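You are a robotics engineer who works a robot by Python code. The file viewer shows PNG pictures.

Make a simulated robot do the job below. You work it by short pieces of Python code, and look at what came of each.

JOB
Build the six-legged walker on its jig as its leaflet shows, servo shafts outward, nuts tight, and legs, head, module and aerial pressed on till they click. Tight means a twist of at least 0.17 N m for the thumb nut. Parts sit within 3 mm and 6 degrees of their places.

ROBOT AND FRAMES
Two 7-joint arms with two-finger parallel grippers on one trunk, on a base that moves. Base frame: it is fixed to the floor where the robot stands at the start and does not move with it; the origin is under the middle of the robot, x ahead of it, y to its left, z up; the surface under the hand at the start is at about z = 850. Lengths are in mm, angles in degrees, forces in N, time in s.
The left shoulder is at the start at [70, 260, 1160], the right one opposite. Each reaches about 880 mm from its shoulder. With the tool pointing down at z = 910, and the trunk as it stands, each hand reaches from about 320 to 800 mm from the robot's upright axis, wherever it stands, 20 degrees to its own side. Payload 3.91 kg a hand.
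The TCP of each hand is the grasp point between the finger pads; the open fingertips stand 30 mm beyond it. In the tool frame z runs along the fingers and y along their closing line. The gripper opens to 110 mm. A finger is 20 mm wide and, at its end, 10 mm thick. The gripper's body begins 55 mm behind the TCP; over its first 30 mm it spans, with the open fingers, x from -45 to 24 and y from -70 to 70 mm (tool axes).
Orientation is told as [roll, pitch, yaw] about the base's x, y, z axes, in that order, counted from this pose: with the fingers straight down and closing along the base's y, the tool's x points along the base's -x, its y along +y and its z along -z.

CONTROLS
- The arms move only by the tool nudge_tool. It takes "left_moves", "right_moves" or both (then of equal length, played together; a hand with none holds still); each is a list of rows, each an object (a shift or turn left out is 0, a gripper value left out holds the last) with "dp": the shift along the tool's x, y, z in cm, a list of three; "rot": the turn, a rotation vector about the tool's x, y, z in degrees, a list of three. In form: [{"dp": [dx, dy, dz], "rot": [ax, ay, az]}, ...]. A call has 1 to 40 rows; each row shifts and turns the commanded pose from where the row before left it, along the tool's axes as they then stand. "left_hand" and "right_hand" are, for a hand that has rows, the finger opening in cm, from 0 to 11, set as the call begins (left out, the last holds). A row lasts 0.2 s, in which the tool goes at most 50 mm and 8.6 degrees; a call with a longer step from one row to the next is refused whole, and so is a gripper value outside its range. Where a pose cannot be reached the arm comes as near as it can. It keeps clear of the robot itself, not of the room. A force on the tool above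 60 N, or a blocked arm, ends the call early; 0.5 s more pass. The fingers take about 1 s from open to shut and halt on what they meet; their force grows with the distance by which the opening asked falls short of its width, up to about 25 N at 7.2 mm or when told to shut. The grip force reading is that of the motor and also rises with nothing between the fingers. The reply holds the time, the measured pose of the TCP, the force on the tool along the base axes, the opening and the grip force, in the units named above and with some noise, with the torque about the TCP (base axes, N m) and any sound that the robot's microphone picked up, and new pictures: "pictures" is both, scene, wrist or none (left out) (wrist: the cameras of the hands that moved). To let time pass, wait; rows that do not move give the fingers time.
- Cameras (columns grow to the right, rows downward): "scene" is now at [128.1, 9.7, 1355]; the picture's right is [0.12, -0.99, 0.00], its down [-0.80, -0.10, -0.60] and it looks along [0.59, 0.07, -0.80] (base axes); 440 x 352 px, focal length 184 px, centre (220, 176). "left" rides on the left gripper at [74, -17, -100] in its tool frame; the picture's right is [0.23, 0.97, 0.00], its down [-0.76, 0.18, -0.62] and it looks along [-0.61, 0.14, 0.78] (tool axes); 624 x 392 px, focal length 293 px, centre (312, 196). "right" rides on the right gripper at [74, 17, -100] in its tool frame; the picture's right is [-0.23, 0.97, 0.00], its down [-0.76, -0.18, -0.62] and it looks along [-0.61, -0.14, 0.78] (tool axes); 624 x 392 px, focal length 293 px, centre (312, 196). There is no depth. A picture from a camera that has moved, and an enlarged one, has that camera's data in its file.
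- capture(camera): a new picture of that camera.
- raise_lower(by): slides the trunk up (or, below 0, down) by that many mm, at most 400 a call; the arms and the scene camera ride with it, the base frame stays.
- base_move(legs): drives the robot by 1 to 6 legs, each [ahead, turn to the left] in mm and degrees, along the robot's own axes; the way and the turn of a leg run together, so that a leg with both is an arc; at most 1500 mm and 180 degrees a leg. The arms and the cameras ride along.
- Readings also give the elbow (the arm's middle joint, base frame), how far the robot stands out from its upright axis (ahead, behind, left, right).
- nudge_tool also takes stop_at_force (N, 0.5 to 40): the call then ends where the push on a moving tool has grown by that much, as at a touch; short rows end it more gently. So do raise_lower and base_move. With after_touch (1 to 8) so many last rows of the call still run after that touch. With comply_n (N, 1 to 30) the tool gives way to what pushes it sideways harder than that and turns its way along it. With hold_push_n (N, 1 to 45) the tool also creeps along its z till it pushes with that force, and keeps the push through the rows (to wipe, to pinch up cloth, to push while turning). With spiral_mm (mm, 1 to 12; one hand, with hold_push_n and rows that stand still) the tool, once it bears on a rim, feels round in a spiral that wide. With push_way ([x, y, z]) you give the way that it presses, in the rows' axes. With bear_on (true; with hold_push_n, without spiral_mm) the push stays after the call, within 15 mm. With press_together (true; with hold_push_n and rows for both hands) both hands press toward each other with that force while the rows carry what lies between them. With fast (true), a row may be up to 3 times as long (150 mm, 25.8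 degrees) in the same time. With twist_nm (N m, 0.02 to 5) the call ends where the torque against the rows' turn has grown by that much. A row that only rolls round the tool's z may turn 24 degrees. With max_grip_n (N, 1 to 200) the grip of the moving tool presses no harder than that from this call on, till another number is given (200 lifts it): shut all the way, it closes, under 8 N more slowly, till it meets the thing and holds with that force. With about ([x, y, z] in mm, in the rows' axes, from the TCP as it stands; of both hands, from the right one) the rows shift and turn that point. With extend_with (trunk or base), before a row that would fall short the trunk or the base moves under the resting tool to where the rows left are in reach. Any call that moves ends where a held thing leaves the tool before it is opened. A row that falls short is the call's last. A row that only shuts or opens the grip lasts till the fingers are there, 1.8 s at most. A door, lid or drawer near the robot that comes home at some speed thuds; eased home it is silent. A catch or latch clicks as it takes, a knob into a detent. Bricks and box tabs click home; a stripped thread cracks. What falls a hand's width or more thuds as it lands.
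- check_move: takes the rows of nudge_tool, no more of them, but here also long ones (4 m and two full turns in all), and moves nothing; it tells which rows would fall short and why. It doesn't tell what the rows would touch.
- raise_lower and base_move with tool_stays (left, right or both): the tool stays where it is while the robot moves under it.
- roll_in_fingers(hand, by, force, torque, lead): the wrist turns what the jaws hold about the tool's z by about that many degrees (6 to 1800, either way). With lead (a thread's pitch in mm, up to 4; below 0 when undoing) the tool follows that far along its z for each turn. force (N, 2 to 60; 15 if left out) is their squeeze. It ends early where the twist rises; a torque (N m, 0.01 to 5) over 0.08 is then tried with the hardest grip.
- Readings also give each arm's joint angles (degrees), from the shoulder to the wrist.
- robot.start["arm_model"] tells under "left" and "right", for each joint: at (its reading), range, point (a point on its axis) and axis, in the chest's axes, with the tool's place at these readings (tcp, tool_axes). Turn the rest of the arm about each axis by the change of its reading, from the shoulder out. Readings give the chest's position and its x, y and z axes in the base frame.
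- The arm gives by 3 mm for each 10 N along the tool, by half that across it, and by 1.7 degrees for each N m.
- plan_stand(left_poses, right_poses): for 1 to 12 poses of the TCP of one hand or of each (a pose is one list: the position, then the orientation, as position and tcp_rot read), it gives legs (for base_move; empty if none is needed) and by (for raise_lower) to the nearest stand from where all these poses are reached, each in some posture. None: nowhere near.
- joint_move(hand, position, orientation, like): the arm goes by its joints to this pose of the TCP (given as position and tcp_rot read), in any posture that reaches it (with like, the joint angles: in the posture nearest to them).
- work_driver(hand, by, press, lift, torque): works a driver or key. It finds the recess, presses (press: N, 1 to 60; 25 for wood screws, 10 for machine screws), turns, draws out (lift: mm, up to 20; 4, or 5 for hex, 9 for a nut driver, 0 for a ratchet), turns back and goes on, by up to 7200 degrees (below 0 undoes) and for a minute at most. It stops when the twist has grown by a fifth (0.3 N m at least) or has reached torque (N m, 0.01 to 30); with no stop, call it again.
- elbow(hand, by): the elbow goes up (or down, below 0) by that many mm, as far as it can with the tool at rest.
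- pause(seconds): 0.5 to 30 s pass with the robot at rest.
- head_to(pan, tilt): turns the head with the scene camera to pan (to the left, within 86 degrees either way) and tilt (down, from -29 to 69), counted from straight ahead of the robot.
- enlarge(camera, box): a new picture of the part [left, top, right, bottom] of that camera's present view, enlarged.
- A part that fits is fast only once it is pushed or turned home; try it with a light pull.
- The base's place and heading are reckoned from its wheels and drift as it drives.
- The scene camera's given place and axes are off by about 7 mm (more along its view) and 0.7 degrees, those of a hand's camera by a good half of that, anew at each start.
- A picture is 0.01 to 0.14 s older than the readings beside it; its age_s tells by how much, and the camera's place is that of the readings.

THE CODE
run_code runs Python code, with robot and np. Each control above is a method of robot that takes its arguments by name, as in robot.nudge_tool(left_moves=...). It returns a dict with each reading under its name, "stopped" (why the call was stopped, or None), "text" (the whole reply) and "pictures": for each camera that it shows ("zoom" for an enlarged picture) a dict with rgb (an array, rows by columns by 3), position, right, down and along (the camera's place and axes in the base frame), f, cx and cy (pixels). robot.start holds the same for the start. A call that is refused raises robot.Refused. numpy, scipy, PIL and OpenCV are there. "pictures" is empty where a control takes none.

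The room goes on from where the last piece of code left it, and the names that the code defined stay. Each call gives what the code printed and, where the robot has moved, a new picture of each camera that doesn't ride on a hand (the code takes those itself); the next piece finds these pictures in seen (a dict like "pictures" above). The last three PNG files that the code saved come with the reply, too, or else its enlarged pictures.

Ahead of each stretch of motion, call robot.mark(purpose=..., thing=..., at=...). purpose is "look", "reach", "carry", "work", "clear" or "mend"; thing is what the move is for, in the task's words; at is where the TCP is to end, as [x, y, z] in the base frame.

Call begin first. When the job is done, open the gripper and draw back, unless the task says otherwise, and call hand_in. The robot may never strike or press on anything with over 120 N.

Request:
begin()

```text
The code runs in /workdir/runs/start0.
time_s: 0.0
left_position: [474.9, 456.0, 1203.3]
left_tcp_rot: [0.1, -0.1, 0.0]
left_ft_force: [0.7, -0.3, -0.1]
left_moment: [0.01, 0.01, 0.01]
left_opening: 110.0
left_grasp_force: 0.0
left_joint angles: [-23.0, 146.3, 24.5, 87.7, -79.8, 50.5, 116.9]
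left_elbow: [223.2, 459.7, 1445.9]
right_position: [381.4, -60.1, 1158.4]
right_tcp_rot: [-0.1, 0.0, -0.1]
right_ft_force: [0.2, -0.4, -0.5]
right_moment: [0.01, 0.0, -0.04]
right_opening: 110.2
right_grasp_force: 0.0
right_joint angles: [130.6, 11.7, -86.1, 113.2, -83.6, 41.1, -164.7]
right_elbow: [353.0, -309.1, 1405.7]
trunk travel left (down, up): [-670.0, 270.0]
robot x, y, heading: [4.9, -2.8, -0.3]
stands out: [527.0, 284.0, 539.0, 368.0]
chest position: [-0.7, 0.5, 1159.1]
chest axes: [[1.0, 0.0, -0.0002], [0.0, 1.0, -0.0001], [0.0002, 0.0001, 1.0]]
head pan, tilt: [7.0, 53.4]
at 0 s; pictures: scene
```

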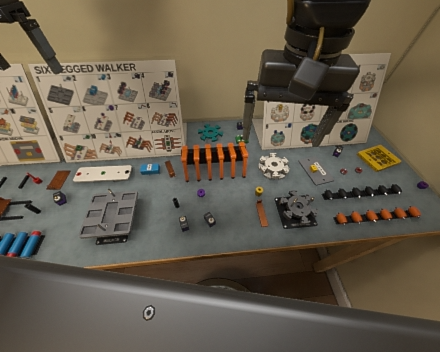

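```python
from PIL import Image
import os
print(robot.start.keys())
print(robot.start['arm_model'])
def save(p,name,s=1):
    im=Image.fromarray(np.asarray(p['rgb']).astype('uint8'))
    if s!=1: im=im.resize((int(im.width*s),int(im.height*s)),Image.LANCZOS)
    im.save(name)
r=robot.enlarge(camera='scene',box=[20,55,190,170])
print(r['text']);p=r['pictures']['zoom'];print({k:v for k,v in p.items() if k!='rgb'},p['rgb'].shape)
save(p,'a.png')
r=robot.capture(camera='left');save(r['pictures']['left'],'l.png',1.5)
r=robot.capture(camera='right');save(r['pictures']['right'],'r.png',1.5)
```

```text
dict_keys(['stopped', 'text', 'time_s', 'left_position', 'left_tcp_rot', 'left_ft_force', 'left_moment', 'left_opening', 'left_grasp_force', 'left_joint angles', 'left_elbow', 'right_position', 'right_tcp_rot', 'right_ft_force', 'right_moment', 'right_opening', 'right_grasp_force', 'right_joint angles', 'right_elbow', 'trunk travel left (down, up)', 'robot x, y, heading', 'stands out', 'chest position', 'chest axes', 'head pan, tilt', 'pictures', 'arm_model'])
{'left': {'at': [-22.95, 146.34, 24.46, 87.74, -79.75, 50.49, 116.9], 'range': [[-66.0, 170.0], [-23.0, 147.0], [-147.0, 147.0], [2.0, 144.0], [-84.0, 84.0], [-115.0, 115.0], [-172.0, 172.0]], 'point': [[69.8, 187.6, 0.1], [69.8, 260.0, 0.1], [106.7, 322.9, 87.1], [221.4, 459.0, 285.7], [448.4, 401.7, 283.4], [475.4, 455.1, 234.1], [475.4, 455.1, 179.1]], 'axis': [[0.0, -1.0, -0.0001], [0.9209, 0.0001, -0.3898], [-0.3244, -0.5542, -0.7666], [0.1847, 0.7577, -0.6259], [-0.2876, -0.5673, -0.7716], [-0.8919, 0.4522, 0.0], [0.0, -0.0001, 1.0]], 'slides': [False, False, False, False, False, False, False], 'tcp': [475.4, 455.1, 44.1], 'tool_axes': [[-1.0, -0.0004, 0.0], [-0.0004, 1.0, 0.0001], [0.0, 0.0001, -1.0]]}, 'right': {'at':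 [130.6, 11.72, -86.1, 113.24, -83.65, 41.14, -164.69], 'range': [[-66.0, 170.0], [-23.0, 147.0], [-147.0, 147.0], [2.0, 144.0], [-84.0, 84.0], [-115.0, 115.0], [-172.0, 172.0]], 'point': [[69.8, -188.0, 0.1], [69.8, -260.3, 0.0], [154.2, -283.4, 72.4], [354.5, -306.9, 246.9], [332.3, -73.8, 248.1], [381.5, -60.3, 189.8], [381.5, -60.3, 134.8]], 'axis': [[0.0, -1.0, -0.0001], [0.6509, 0.0001, -0.7591], [0.7433, -0.2032, 0.6373], [-0.6599, -0.0668, 0.7484], [0.7262, 0.1987, 0.6581], [-0.2644, 0.9644, 0.0007], [0.0, 0.0007, -1.0]], 'slides': [False, False, False, False, False, False, False], 'tcp': [381.5, -60.2, -0.2], 'tool_axes': [[-1.0, -0.0003, 0.0], [-0.0003, 1.0, 0.0007], [0.0, 0.0007, -1.0]]}}
2.59 times; it has an f, cx and cy of its own
{'position': array([ 128.1,    9.7, 1355. ]), 'right': array([ 1.218e-01, -9.926e-01,  1.000e-04]), 'down': array([-0.7974, -0.098 , -0.5954]), 'along': array([ 0.591 ,  0.0724, -0.8034]), 'f': 476.5, 'cx': 517.6, 'cy': 340.4, 'age_s': 0.027} (352, 440, 3)
at 0 s; pictures: a.png, l.png, r.png
```

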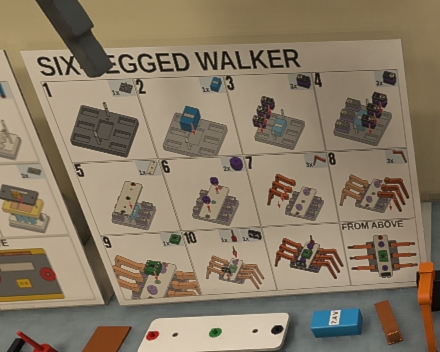

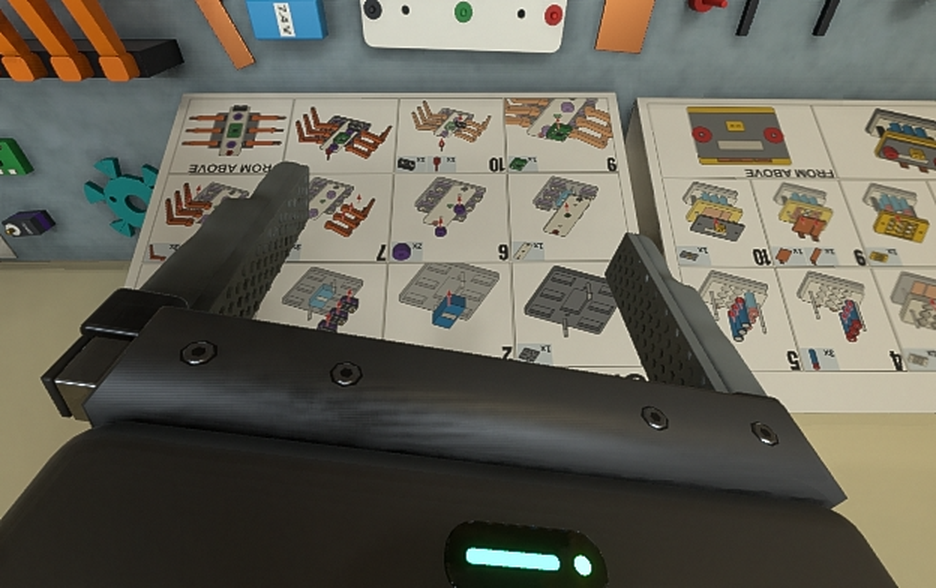

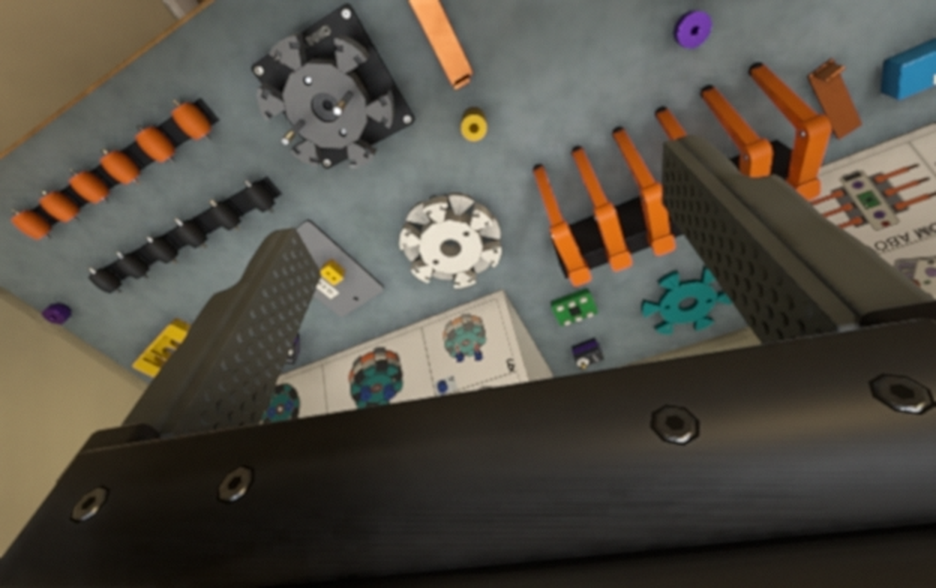

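```python
def zoom(cam,box,name,s=2,rot=False):
    r=robot.enlarge(camera=cam,box=box);p=r['pictures']['zoom']
    im=Image.fromarray(np.asarray(p['rgb']).astype('uint8'))
    if s!=1: im=im.resize((int(im.width*s),int(im.height*s)),Image.LANCZOS)
    if rot: im=im.rotate(180)
    im.save(name); return p
zoom('scene',[30,65,105,125],'a.png',2.5)
zoom('scene',[105,65,180,125],'b.png',2.5)
zoom('scene',[45,115,120,175],'c.png',2.5);
```

```text
at 0 s; pictures: a.png, b.png, c.png
```

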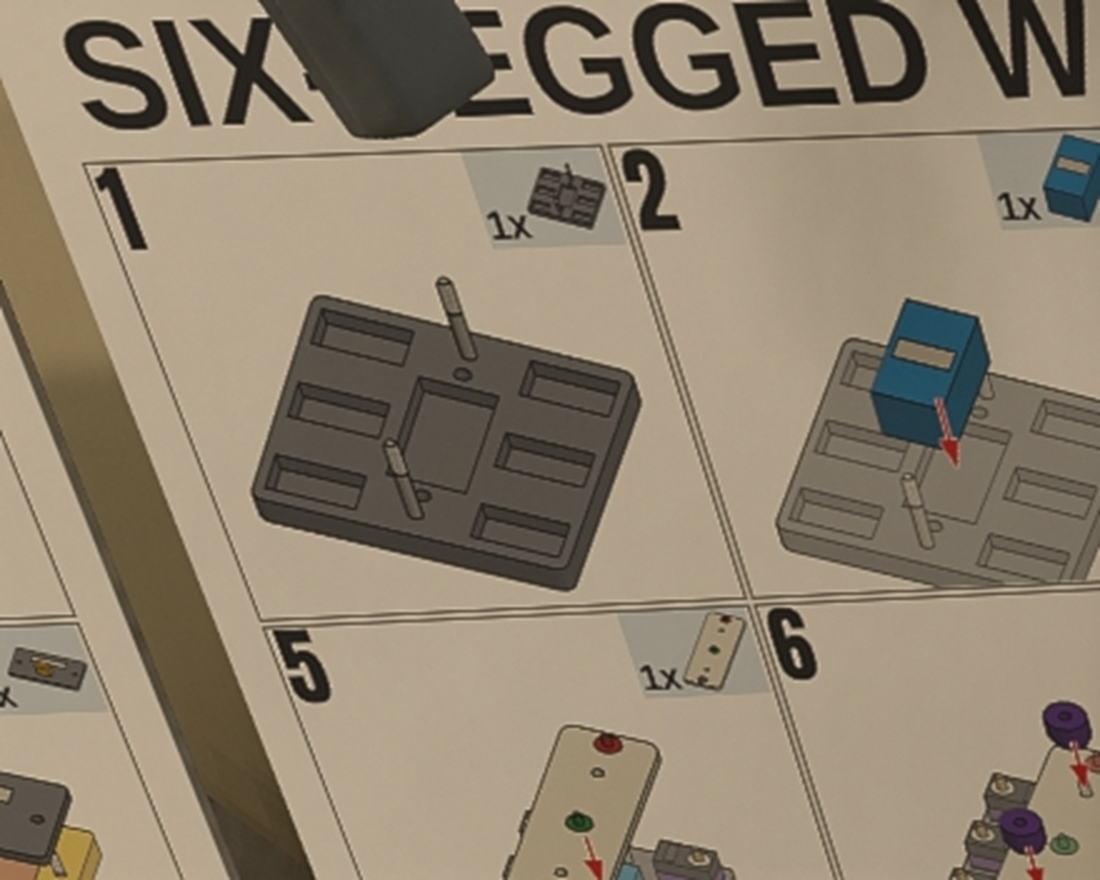

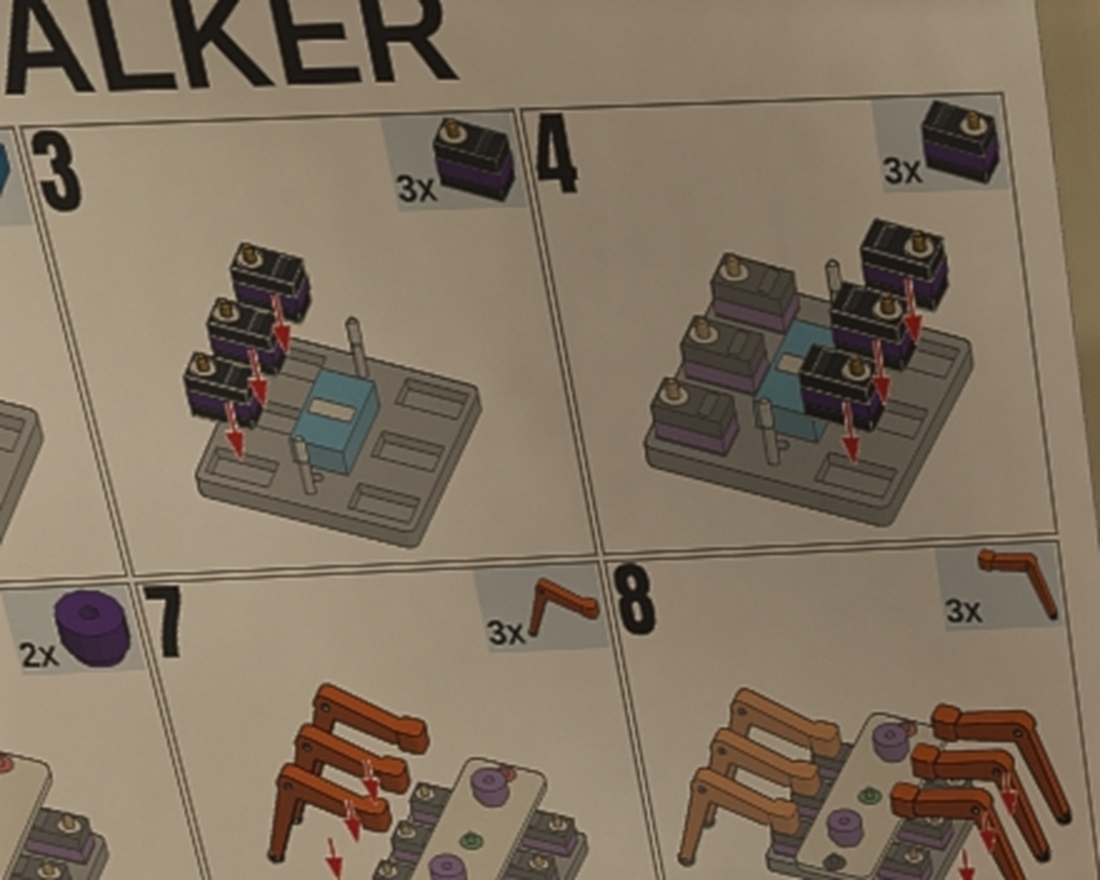

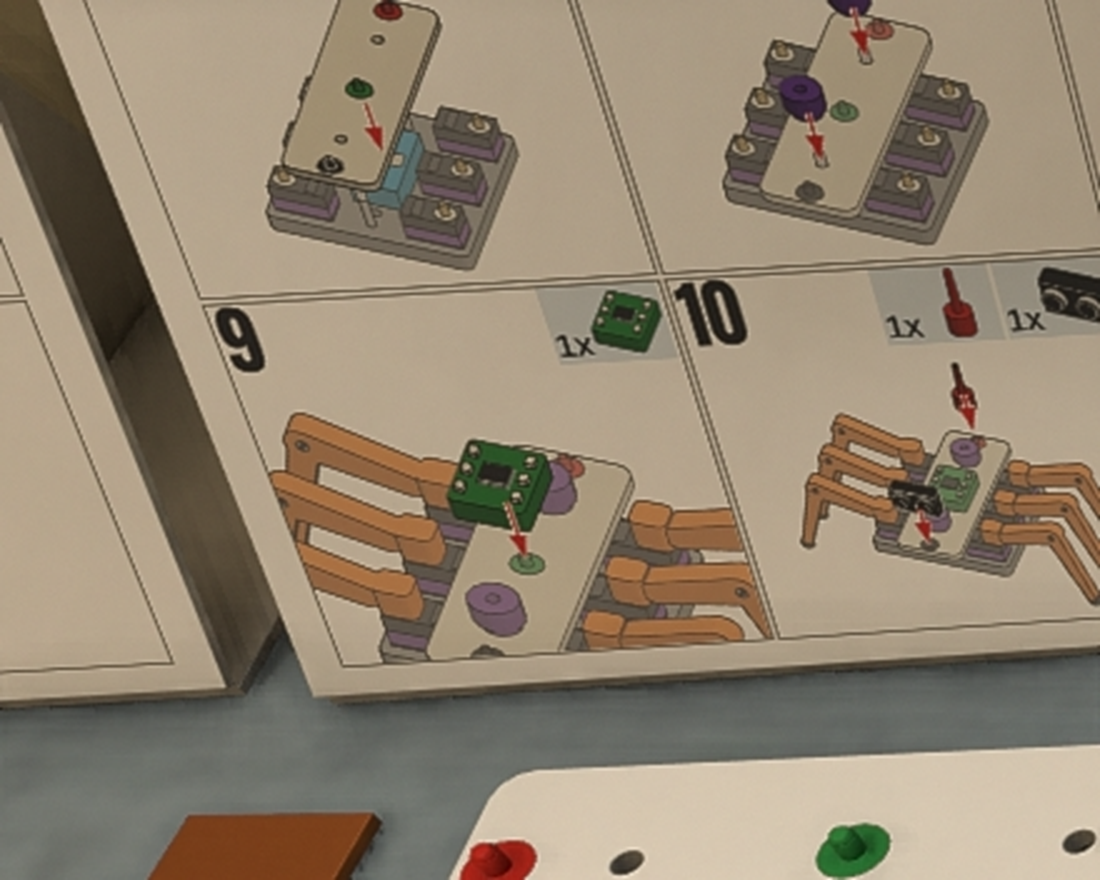

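```python
zoom('left',[260,55,420,155],'a.png',2,True)
zoom('left',[105,55,265,155],'b.png',2,True)
zoom('left',[180,160,420,260],'c.png',2,True);
```

```text
at 0 s; pictures: a.png, b.png, c.png
```

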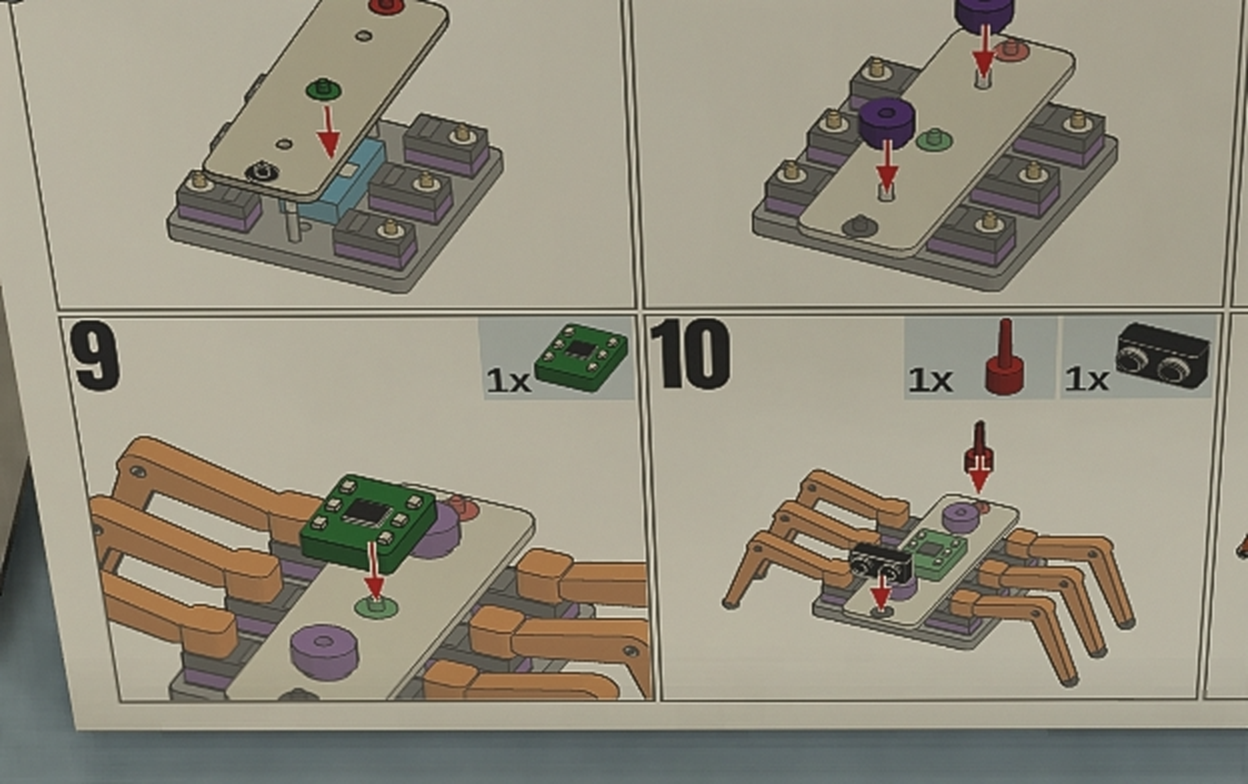

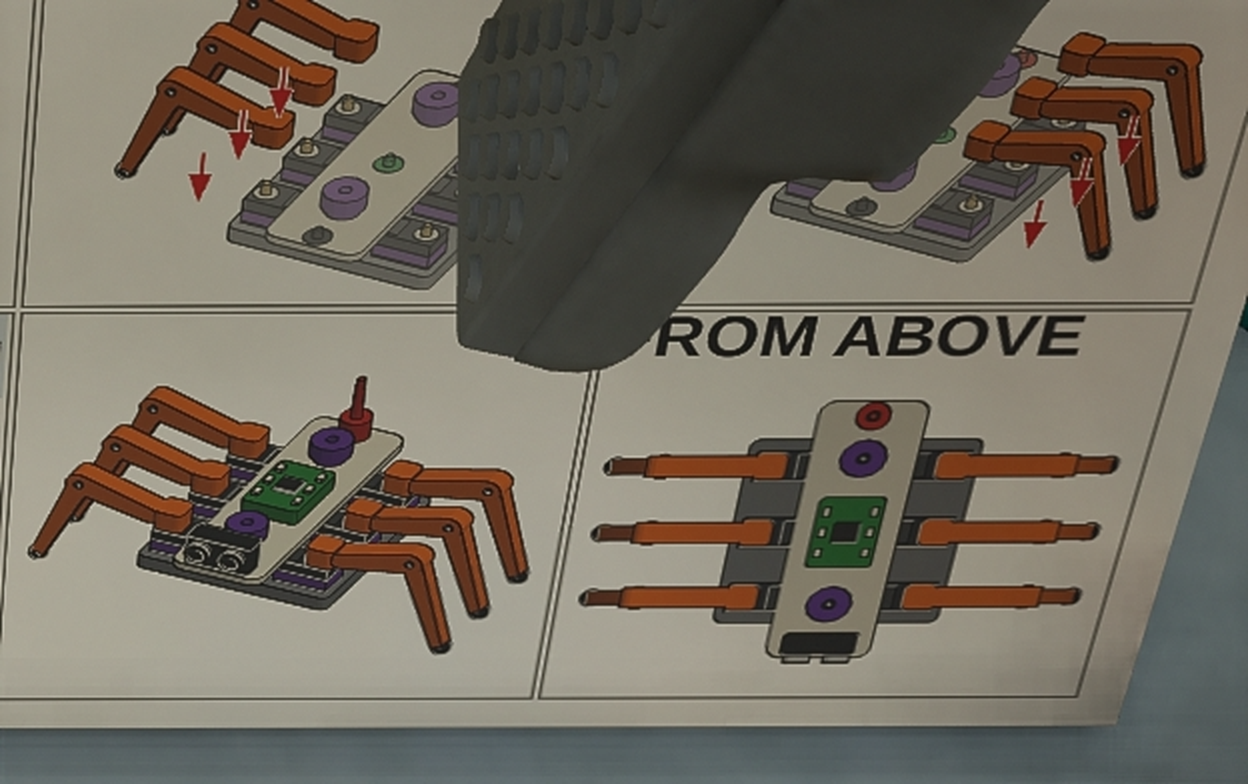

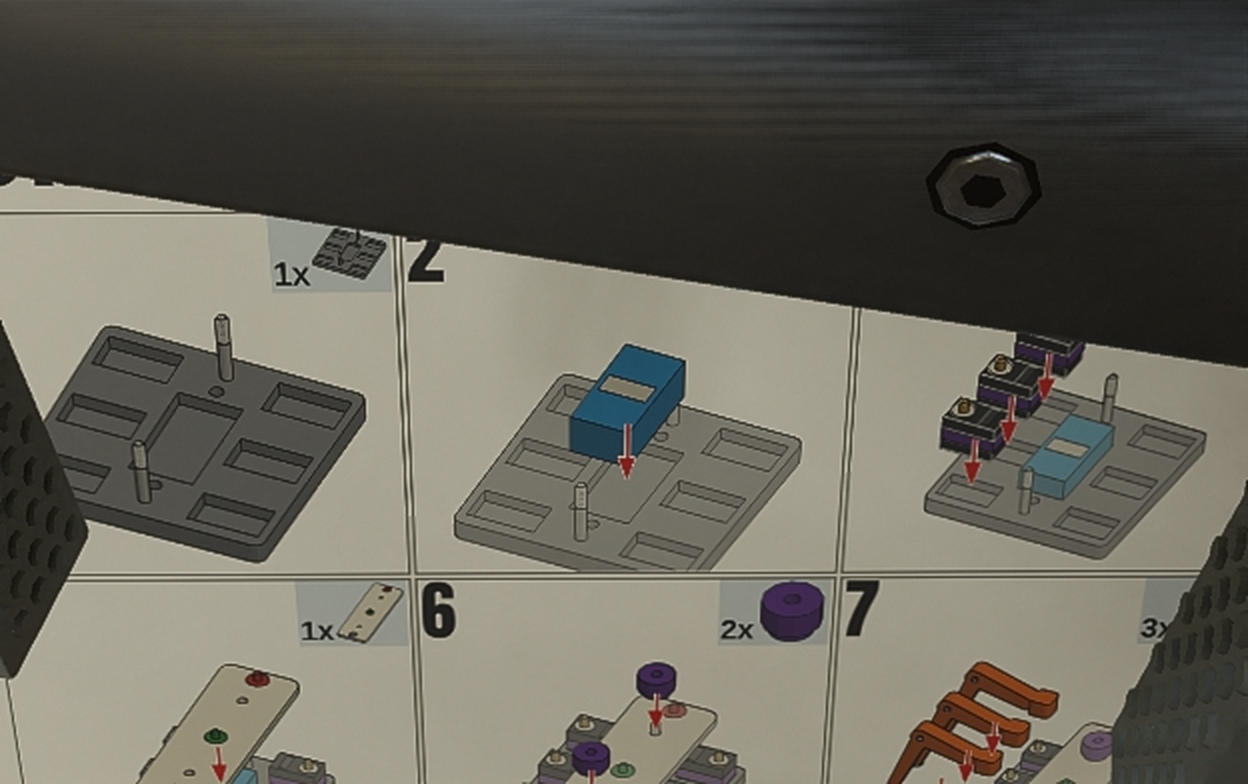

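```python
zoom('scene',[0,150,110,260],'a.png',2.5)
zoom('scene',[70,150,190,255],'b.png',2.5)
zoom('scene',[165,110,285,240],'c.png',2.5);
```

```text
at 0 s; pictures: a.png, b.png, c.png
```

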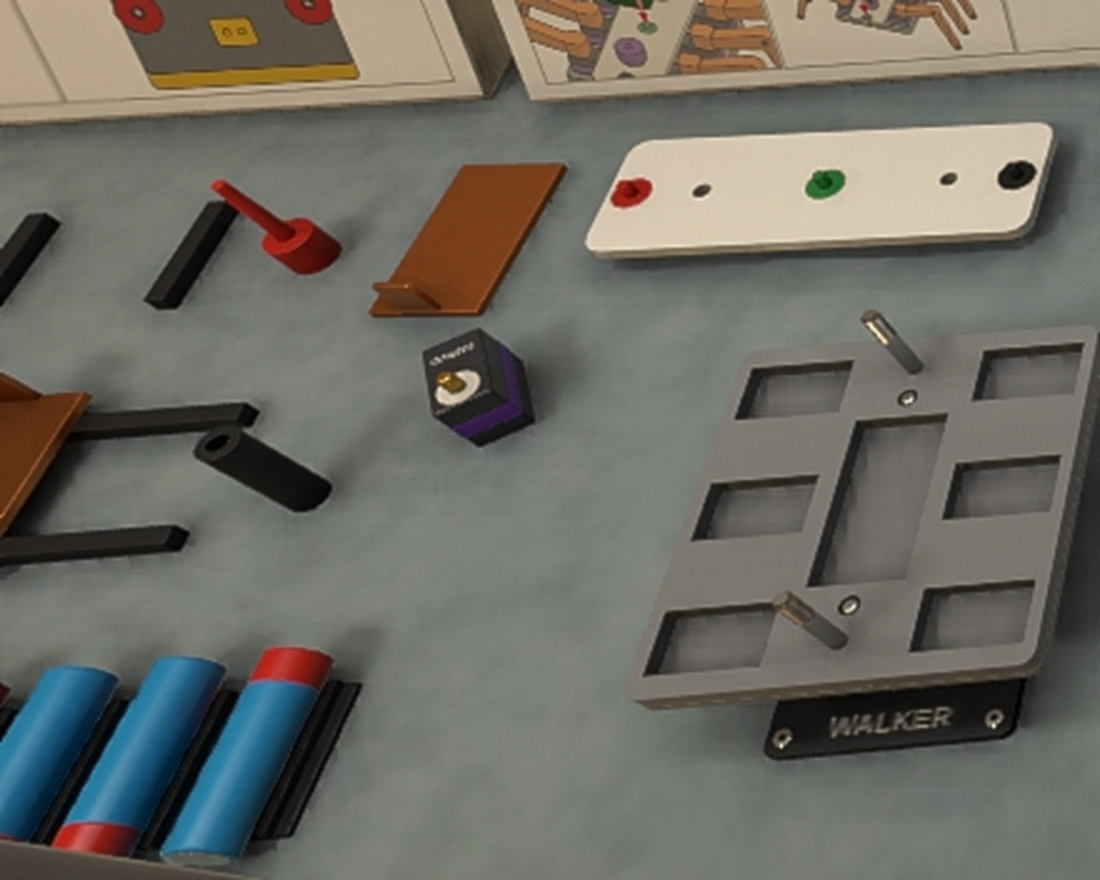

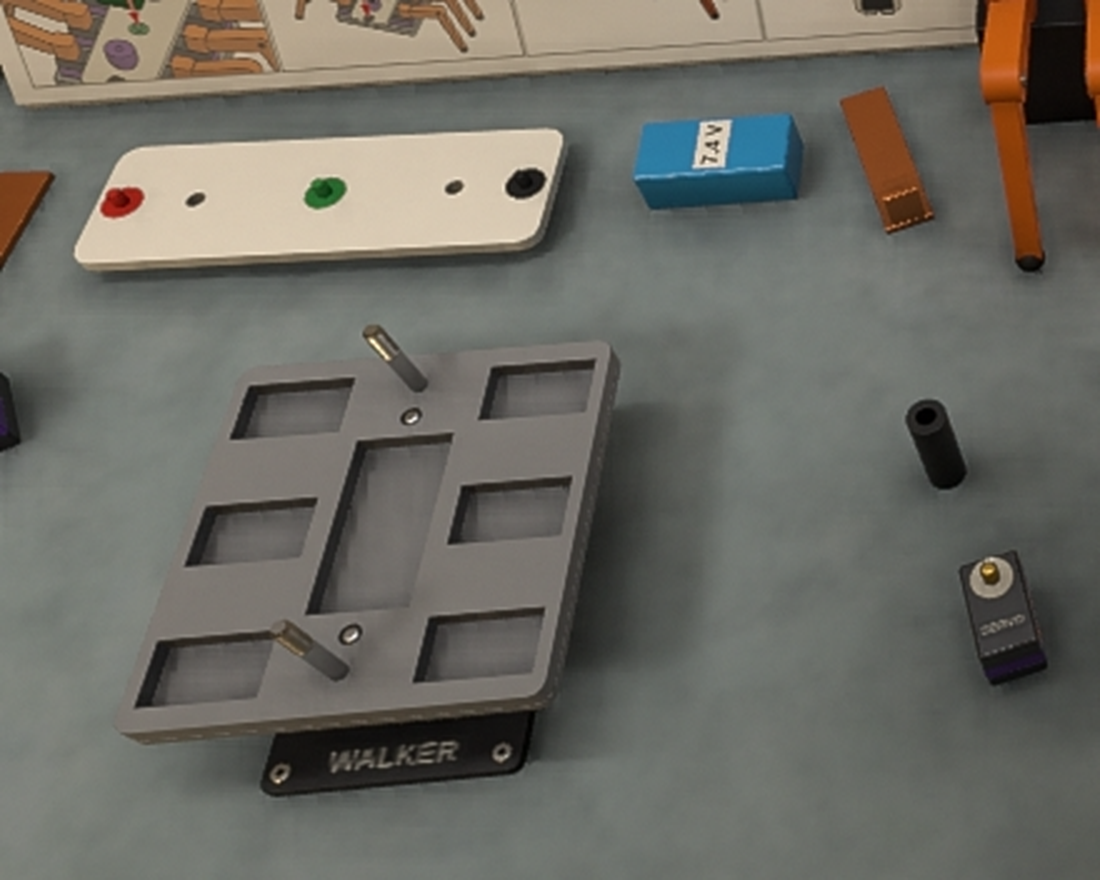

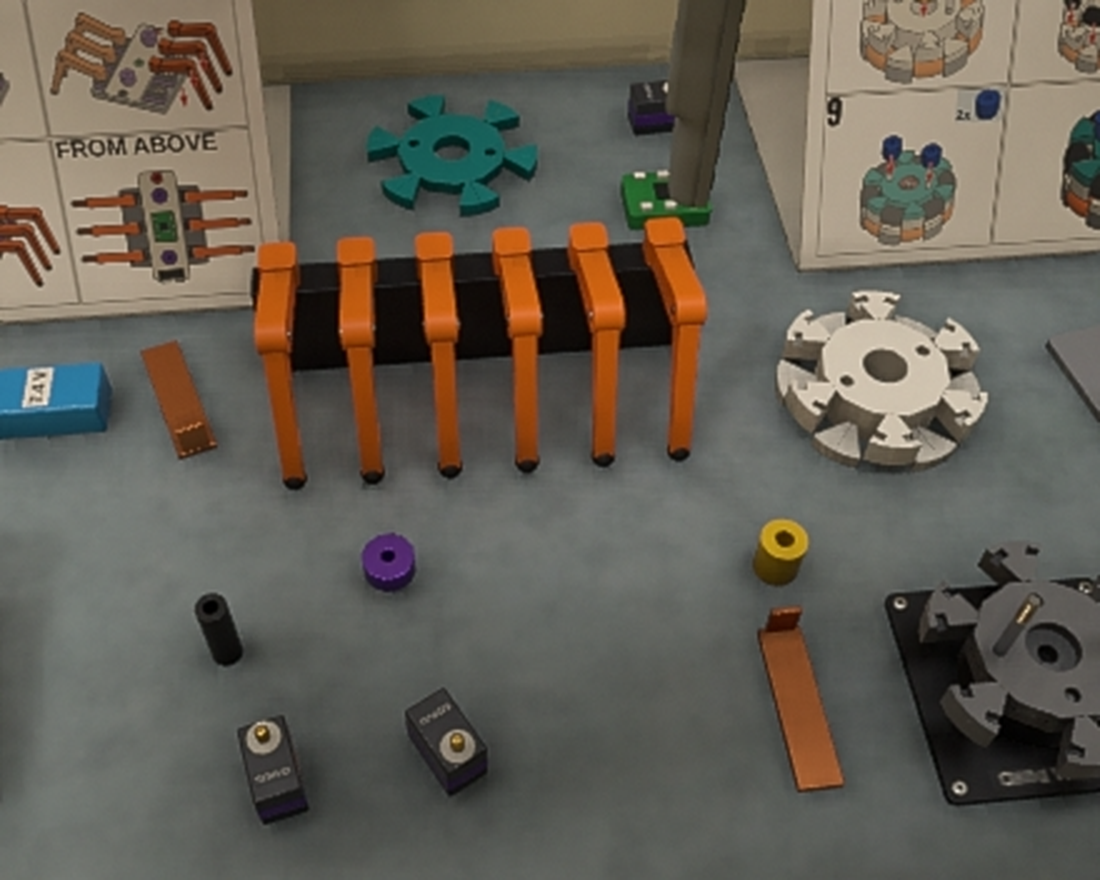

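```python
zoom('scene',[250,130,350,240],'a.png',2.5)
zoom('scene',[320,130,440,240],'b.png',2.5)
zoom('scene',[0,0,440,352],'c.png',3);
```

```text
at 0 s; pictures: a.png, b.png, c.png
```

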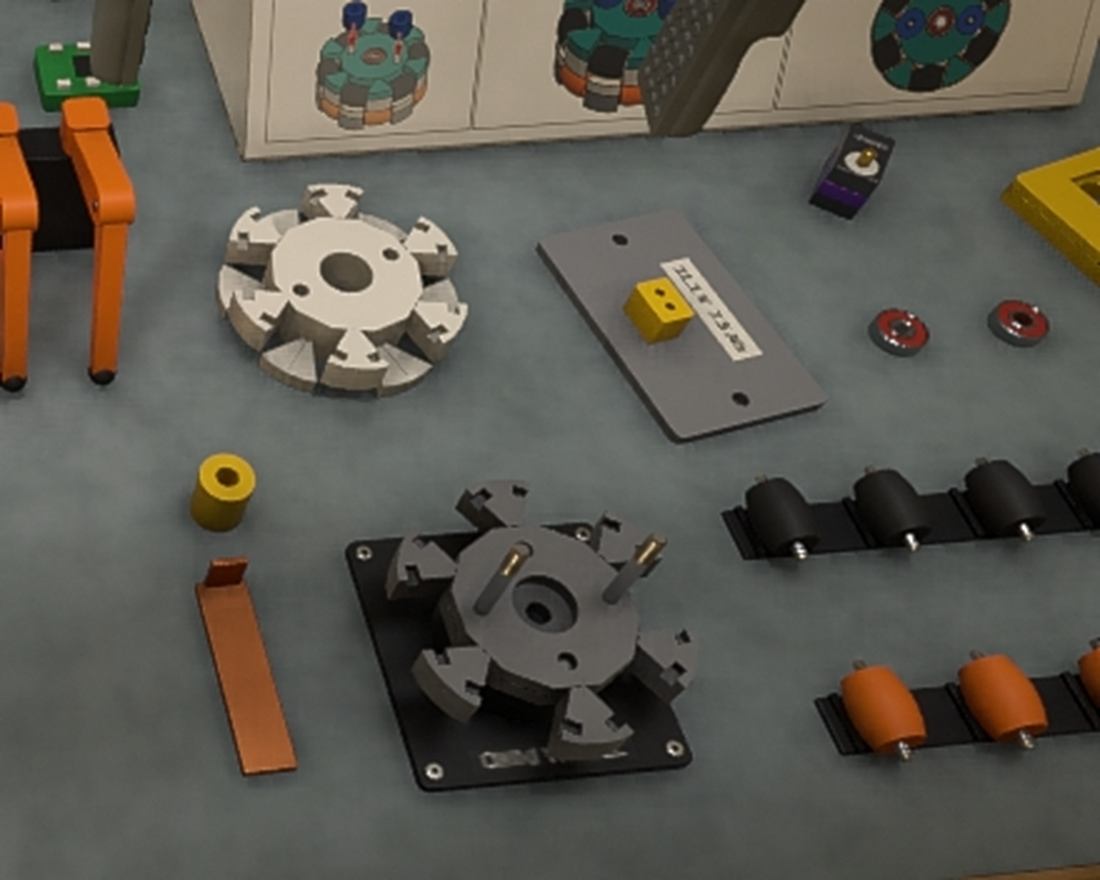

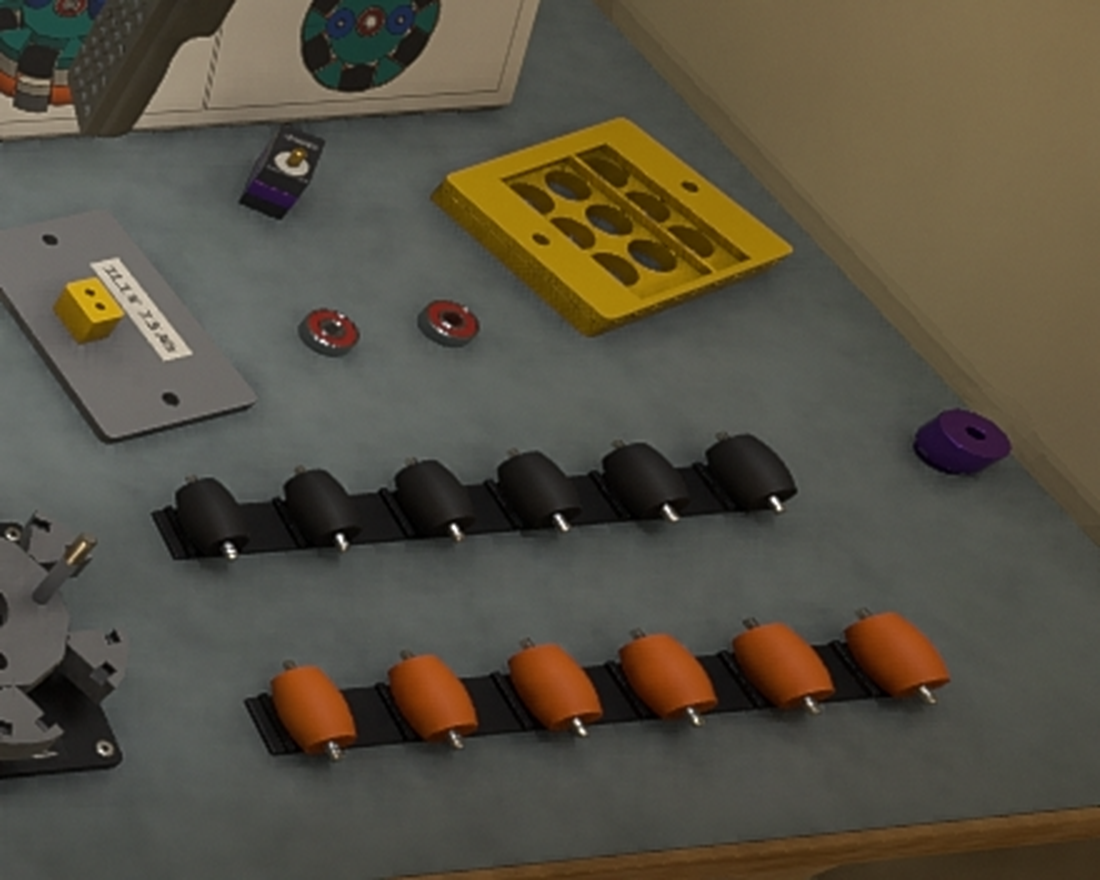

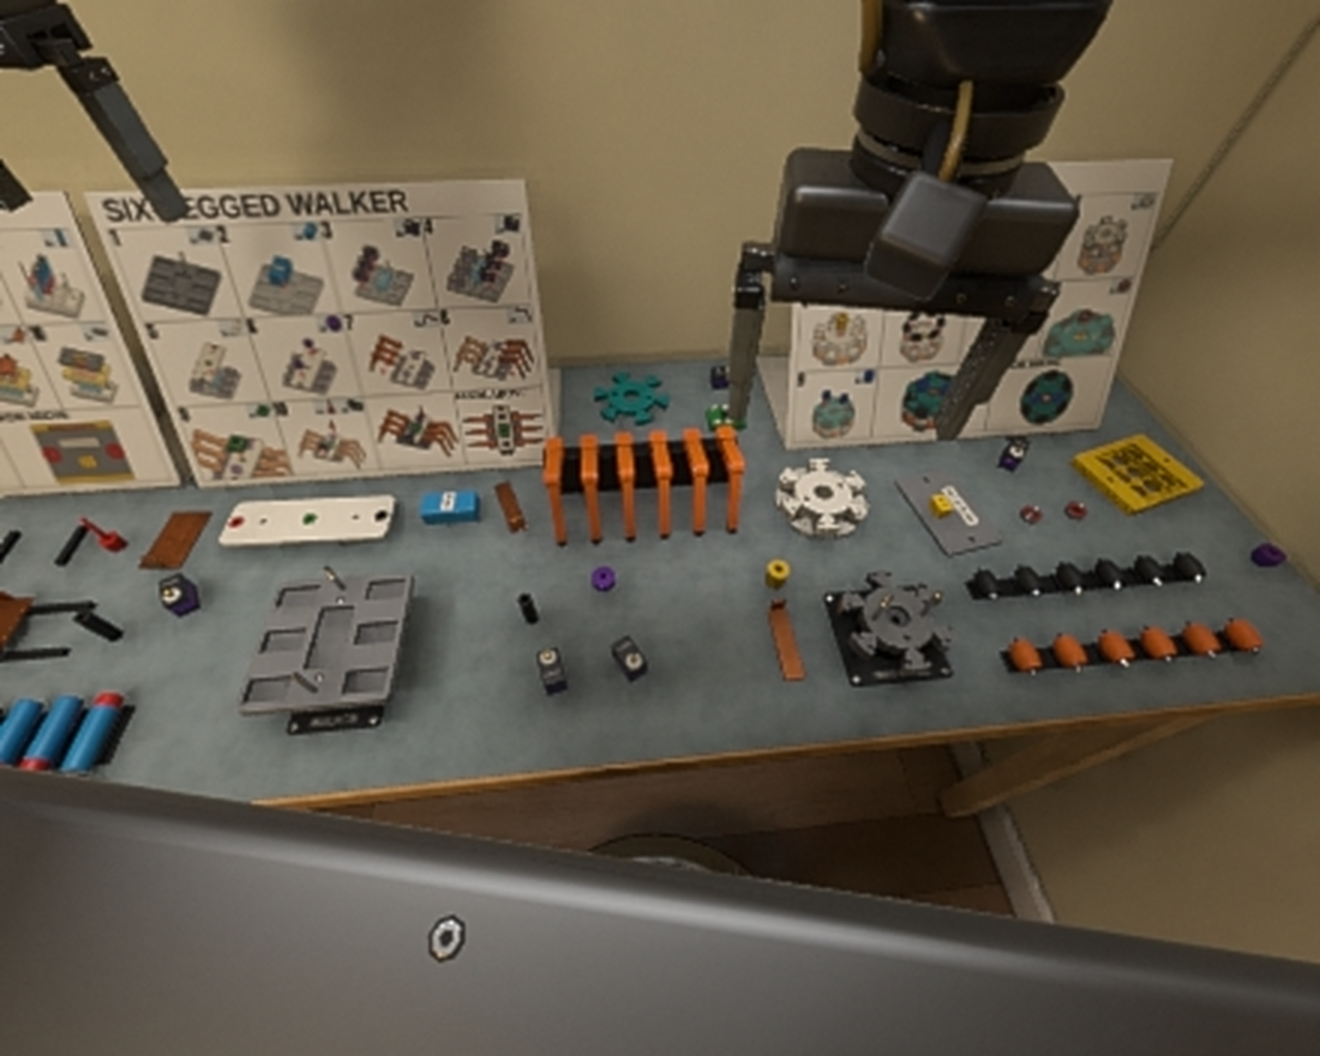

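```python
S0=robot.capture(camera='scene')['pictures']['scene']
def ray(p,u,v):
    d=np.array(p['along'])+np.array(p['right'])*(u-p['cx'])/p['f']+np.array(p['down'])*(v-p['cy'])/p['f']
    return np.array(p['position'],float),d/np.linalg.norm(d)
def onz(p,u,v,z):
    o,d=ray(p,u,v);return o+d*(z-o[2])/d[2]
def proj(p,X):
    X=np.array(X,float)-np.array(p['position']);z=X@np.array(p['along'])
    return np.array([p['cx']+p['f']*(X@np.array(p['right']))/z,p['cy']+p['f']*(X@np.array(p['down']))/z]).T
for n,u,v,z in [('jig',110,213,890),('cover',103,174,855),('batt',150,167,870),('sL',58,196,880),('s1',183,221,880),('s2',210,218,880),('s3',241,124,880),('s4',338,149,880),('n1',201,192,860),('n2',423,184,860),('mod',241,137,860),('aer',37,181,860),('leg1',184,147,920),('leg6',242,143,920),('edge',220,254,850),('edgeR',430,233,850),('edgeL',90,267,850),('wall',220,121,850),('wallR',400,152,850)]:
    print(n,onz(S0,u,v,z).round())
# keep high-res tiles of the start view
def tiles(cam,boxes):
    return [robot.enlarge(camera=cam,box=b)['pictures']['zoom'] for b in boxes]
T0=tiles('scene',[[x,y,x+74,y+59] for y in (105,150,195) for x in range(0,380,61)])
robot.mark(purpose='look',thing='sixth servo and head on the left part of the bench',at=[475,456,1203])
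r=robot.head_to(pan=50,tilt=45)
print(r['text'])
zoom('scene',[0,0,440,352],'c.png',3);
```

```text
jig [308. 335. 890.]
cover [456. 452. 855.]
batt [494. 294. 870.]
sL [345. 521. 880.]
s1 [314. 134. 880.]
s2 [332.  62. 880.]
s3 [749.  -0. 880.]
s4 [ 650. -355.  880.]
n1 [423. 106. 860.]
n2 [ 540. -603.  860.]
mod [694.  -5. 860.]
aer [399. 648. 860.]
leg1 [553. 183. 920.]
leg6 [595.  -8. 920.]
edge [249.  24. 850.]
edgeR [ 375. -548.  850.]
edgeL [179. 343. 850.]
wall [798.  92. 850.]
wallR [ 695. -606.  850.]
time_s: 1.5
left_position: [474.9, 456.0, 1203.3]
left_tcp_rot: [0.1, -0.1, 0.0]
left_ft_force: [0.4, -0.2, -0.7]
left_moment: [-0.01, -0.01, 0.02]
left_opening: 110.0
left_grasp_force: 0.0
left_joint angles: [-23.0, 146.3, 24.5, 87.7, -79.8, 50.5, 116.9]
left_elbow: [223.2, 459.7, 1445.9]
right_position: [381.4, -60.1, 1158.4]
right_tcp_rot: [-0.1, 0.0, -0.1]
right_ft_force: [-0.2, 0.1, 0.0]
right_moment: [-0.02, -0.02, 0.01]
right_opening: 110.2
right_grasp_force: 0.0
right_joint angles: [130.6, 11.7, -86.1, 113.2, -83.6, 41.1, -164.7]
right_elbow: [353.0, -309.1, 1405.7]
trunk travel left (down, up): [-670.0, 270.0]
robot x, y, heading: [4.9, -2.8, -0.3]
stands out: [527.0, 284.0, 539.0, 368.0]
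chest position: [-0.7, 0.5, 1159.1]
chest axes: [[1.0, 0.0, -0.0002], [0.0, 1.0, -0.0002], [0.0002, 0.0002, 1.0]]
head pan, tilt: [50.1, 44.9]
at 2 s; pictures: scene, c.png
```

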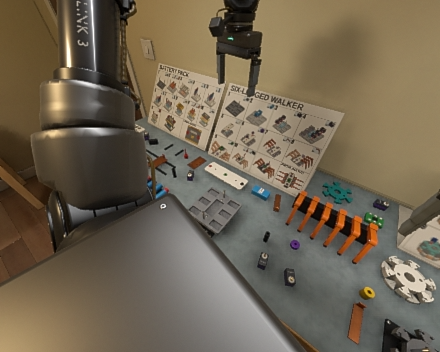

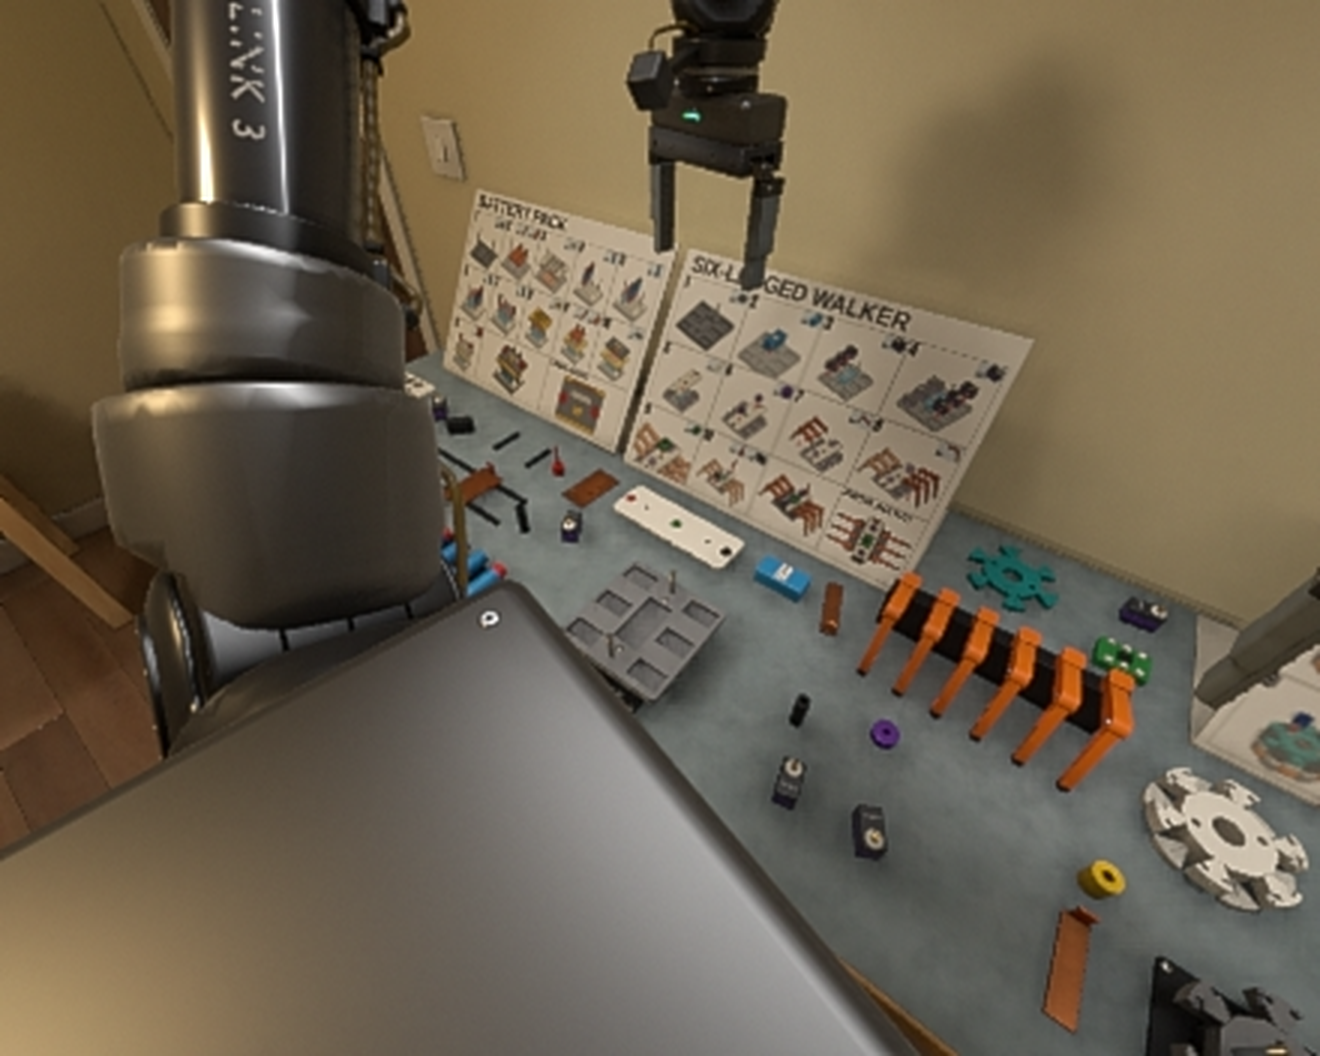

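```python
S1=robot.capture(camera='scene')['pictures']['scene']
Za=zoom('scene',[125,110,199,169],'a.png',2.5)
Zb=zoom('scene',[180,175,254,234],'b.png',2.5)
Zc=zoom('scene',[320,180,394,239],'c.png',2.5)
T1=tiles('scene',[[x,y,x+74,y+59] for y in (110,155,200,245) for x in range(125,370,60)])
print(onz(S1,147,135,875),onz(S1,153,141,865))
```

```text
[331.63937728 890.9085916  875.        ] [335.90972187 839.81695265 865.        ]
at 2 s; pictures: a.png, b.png, c.png
```

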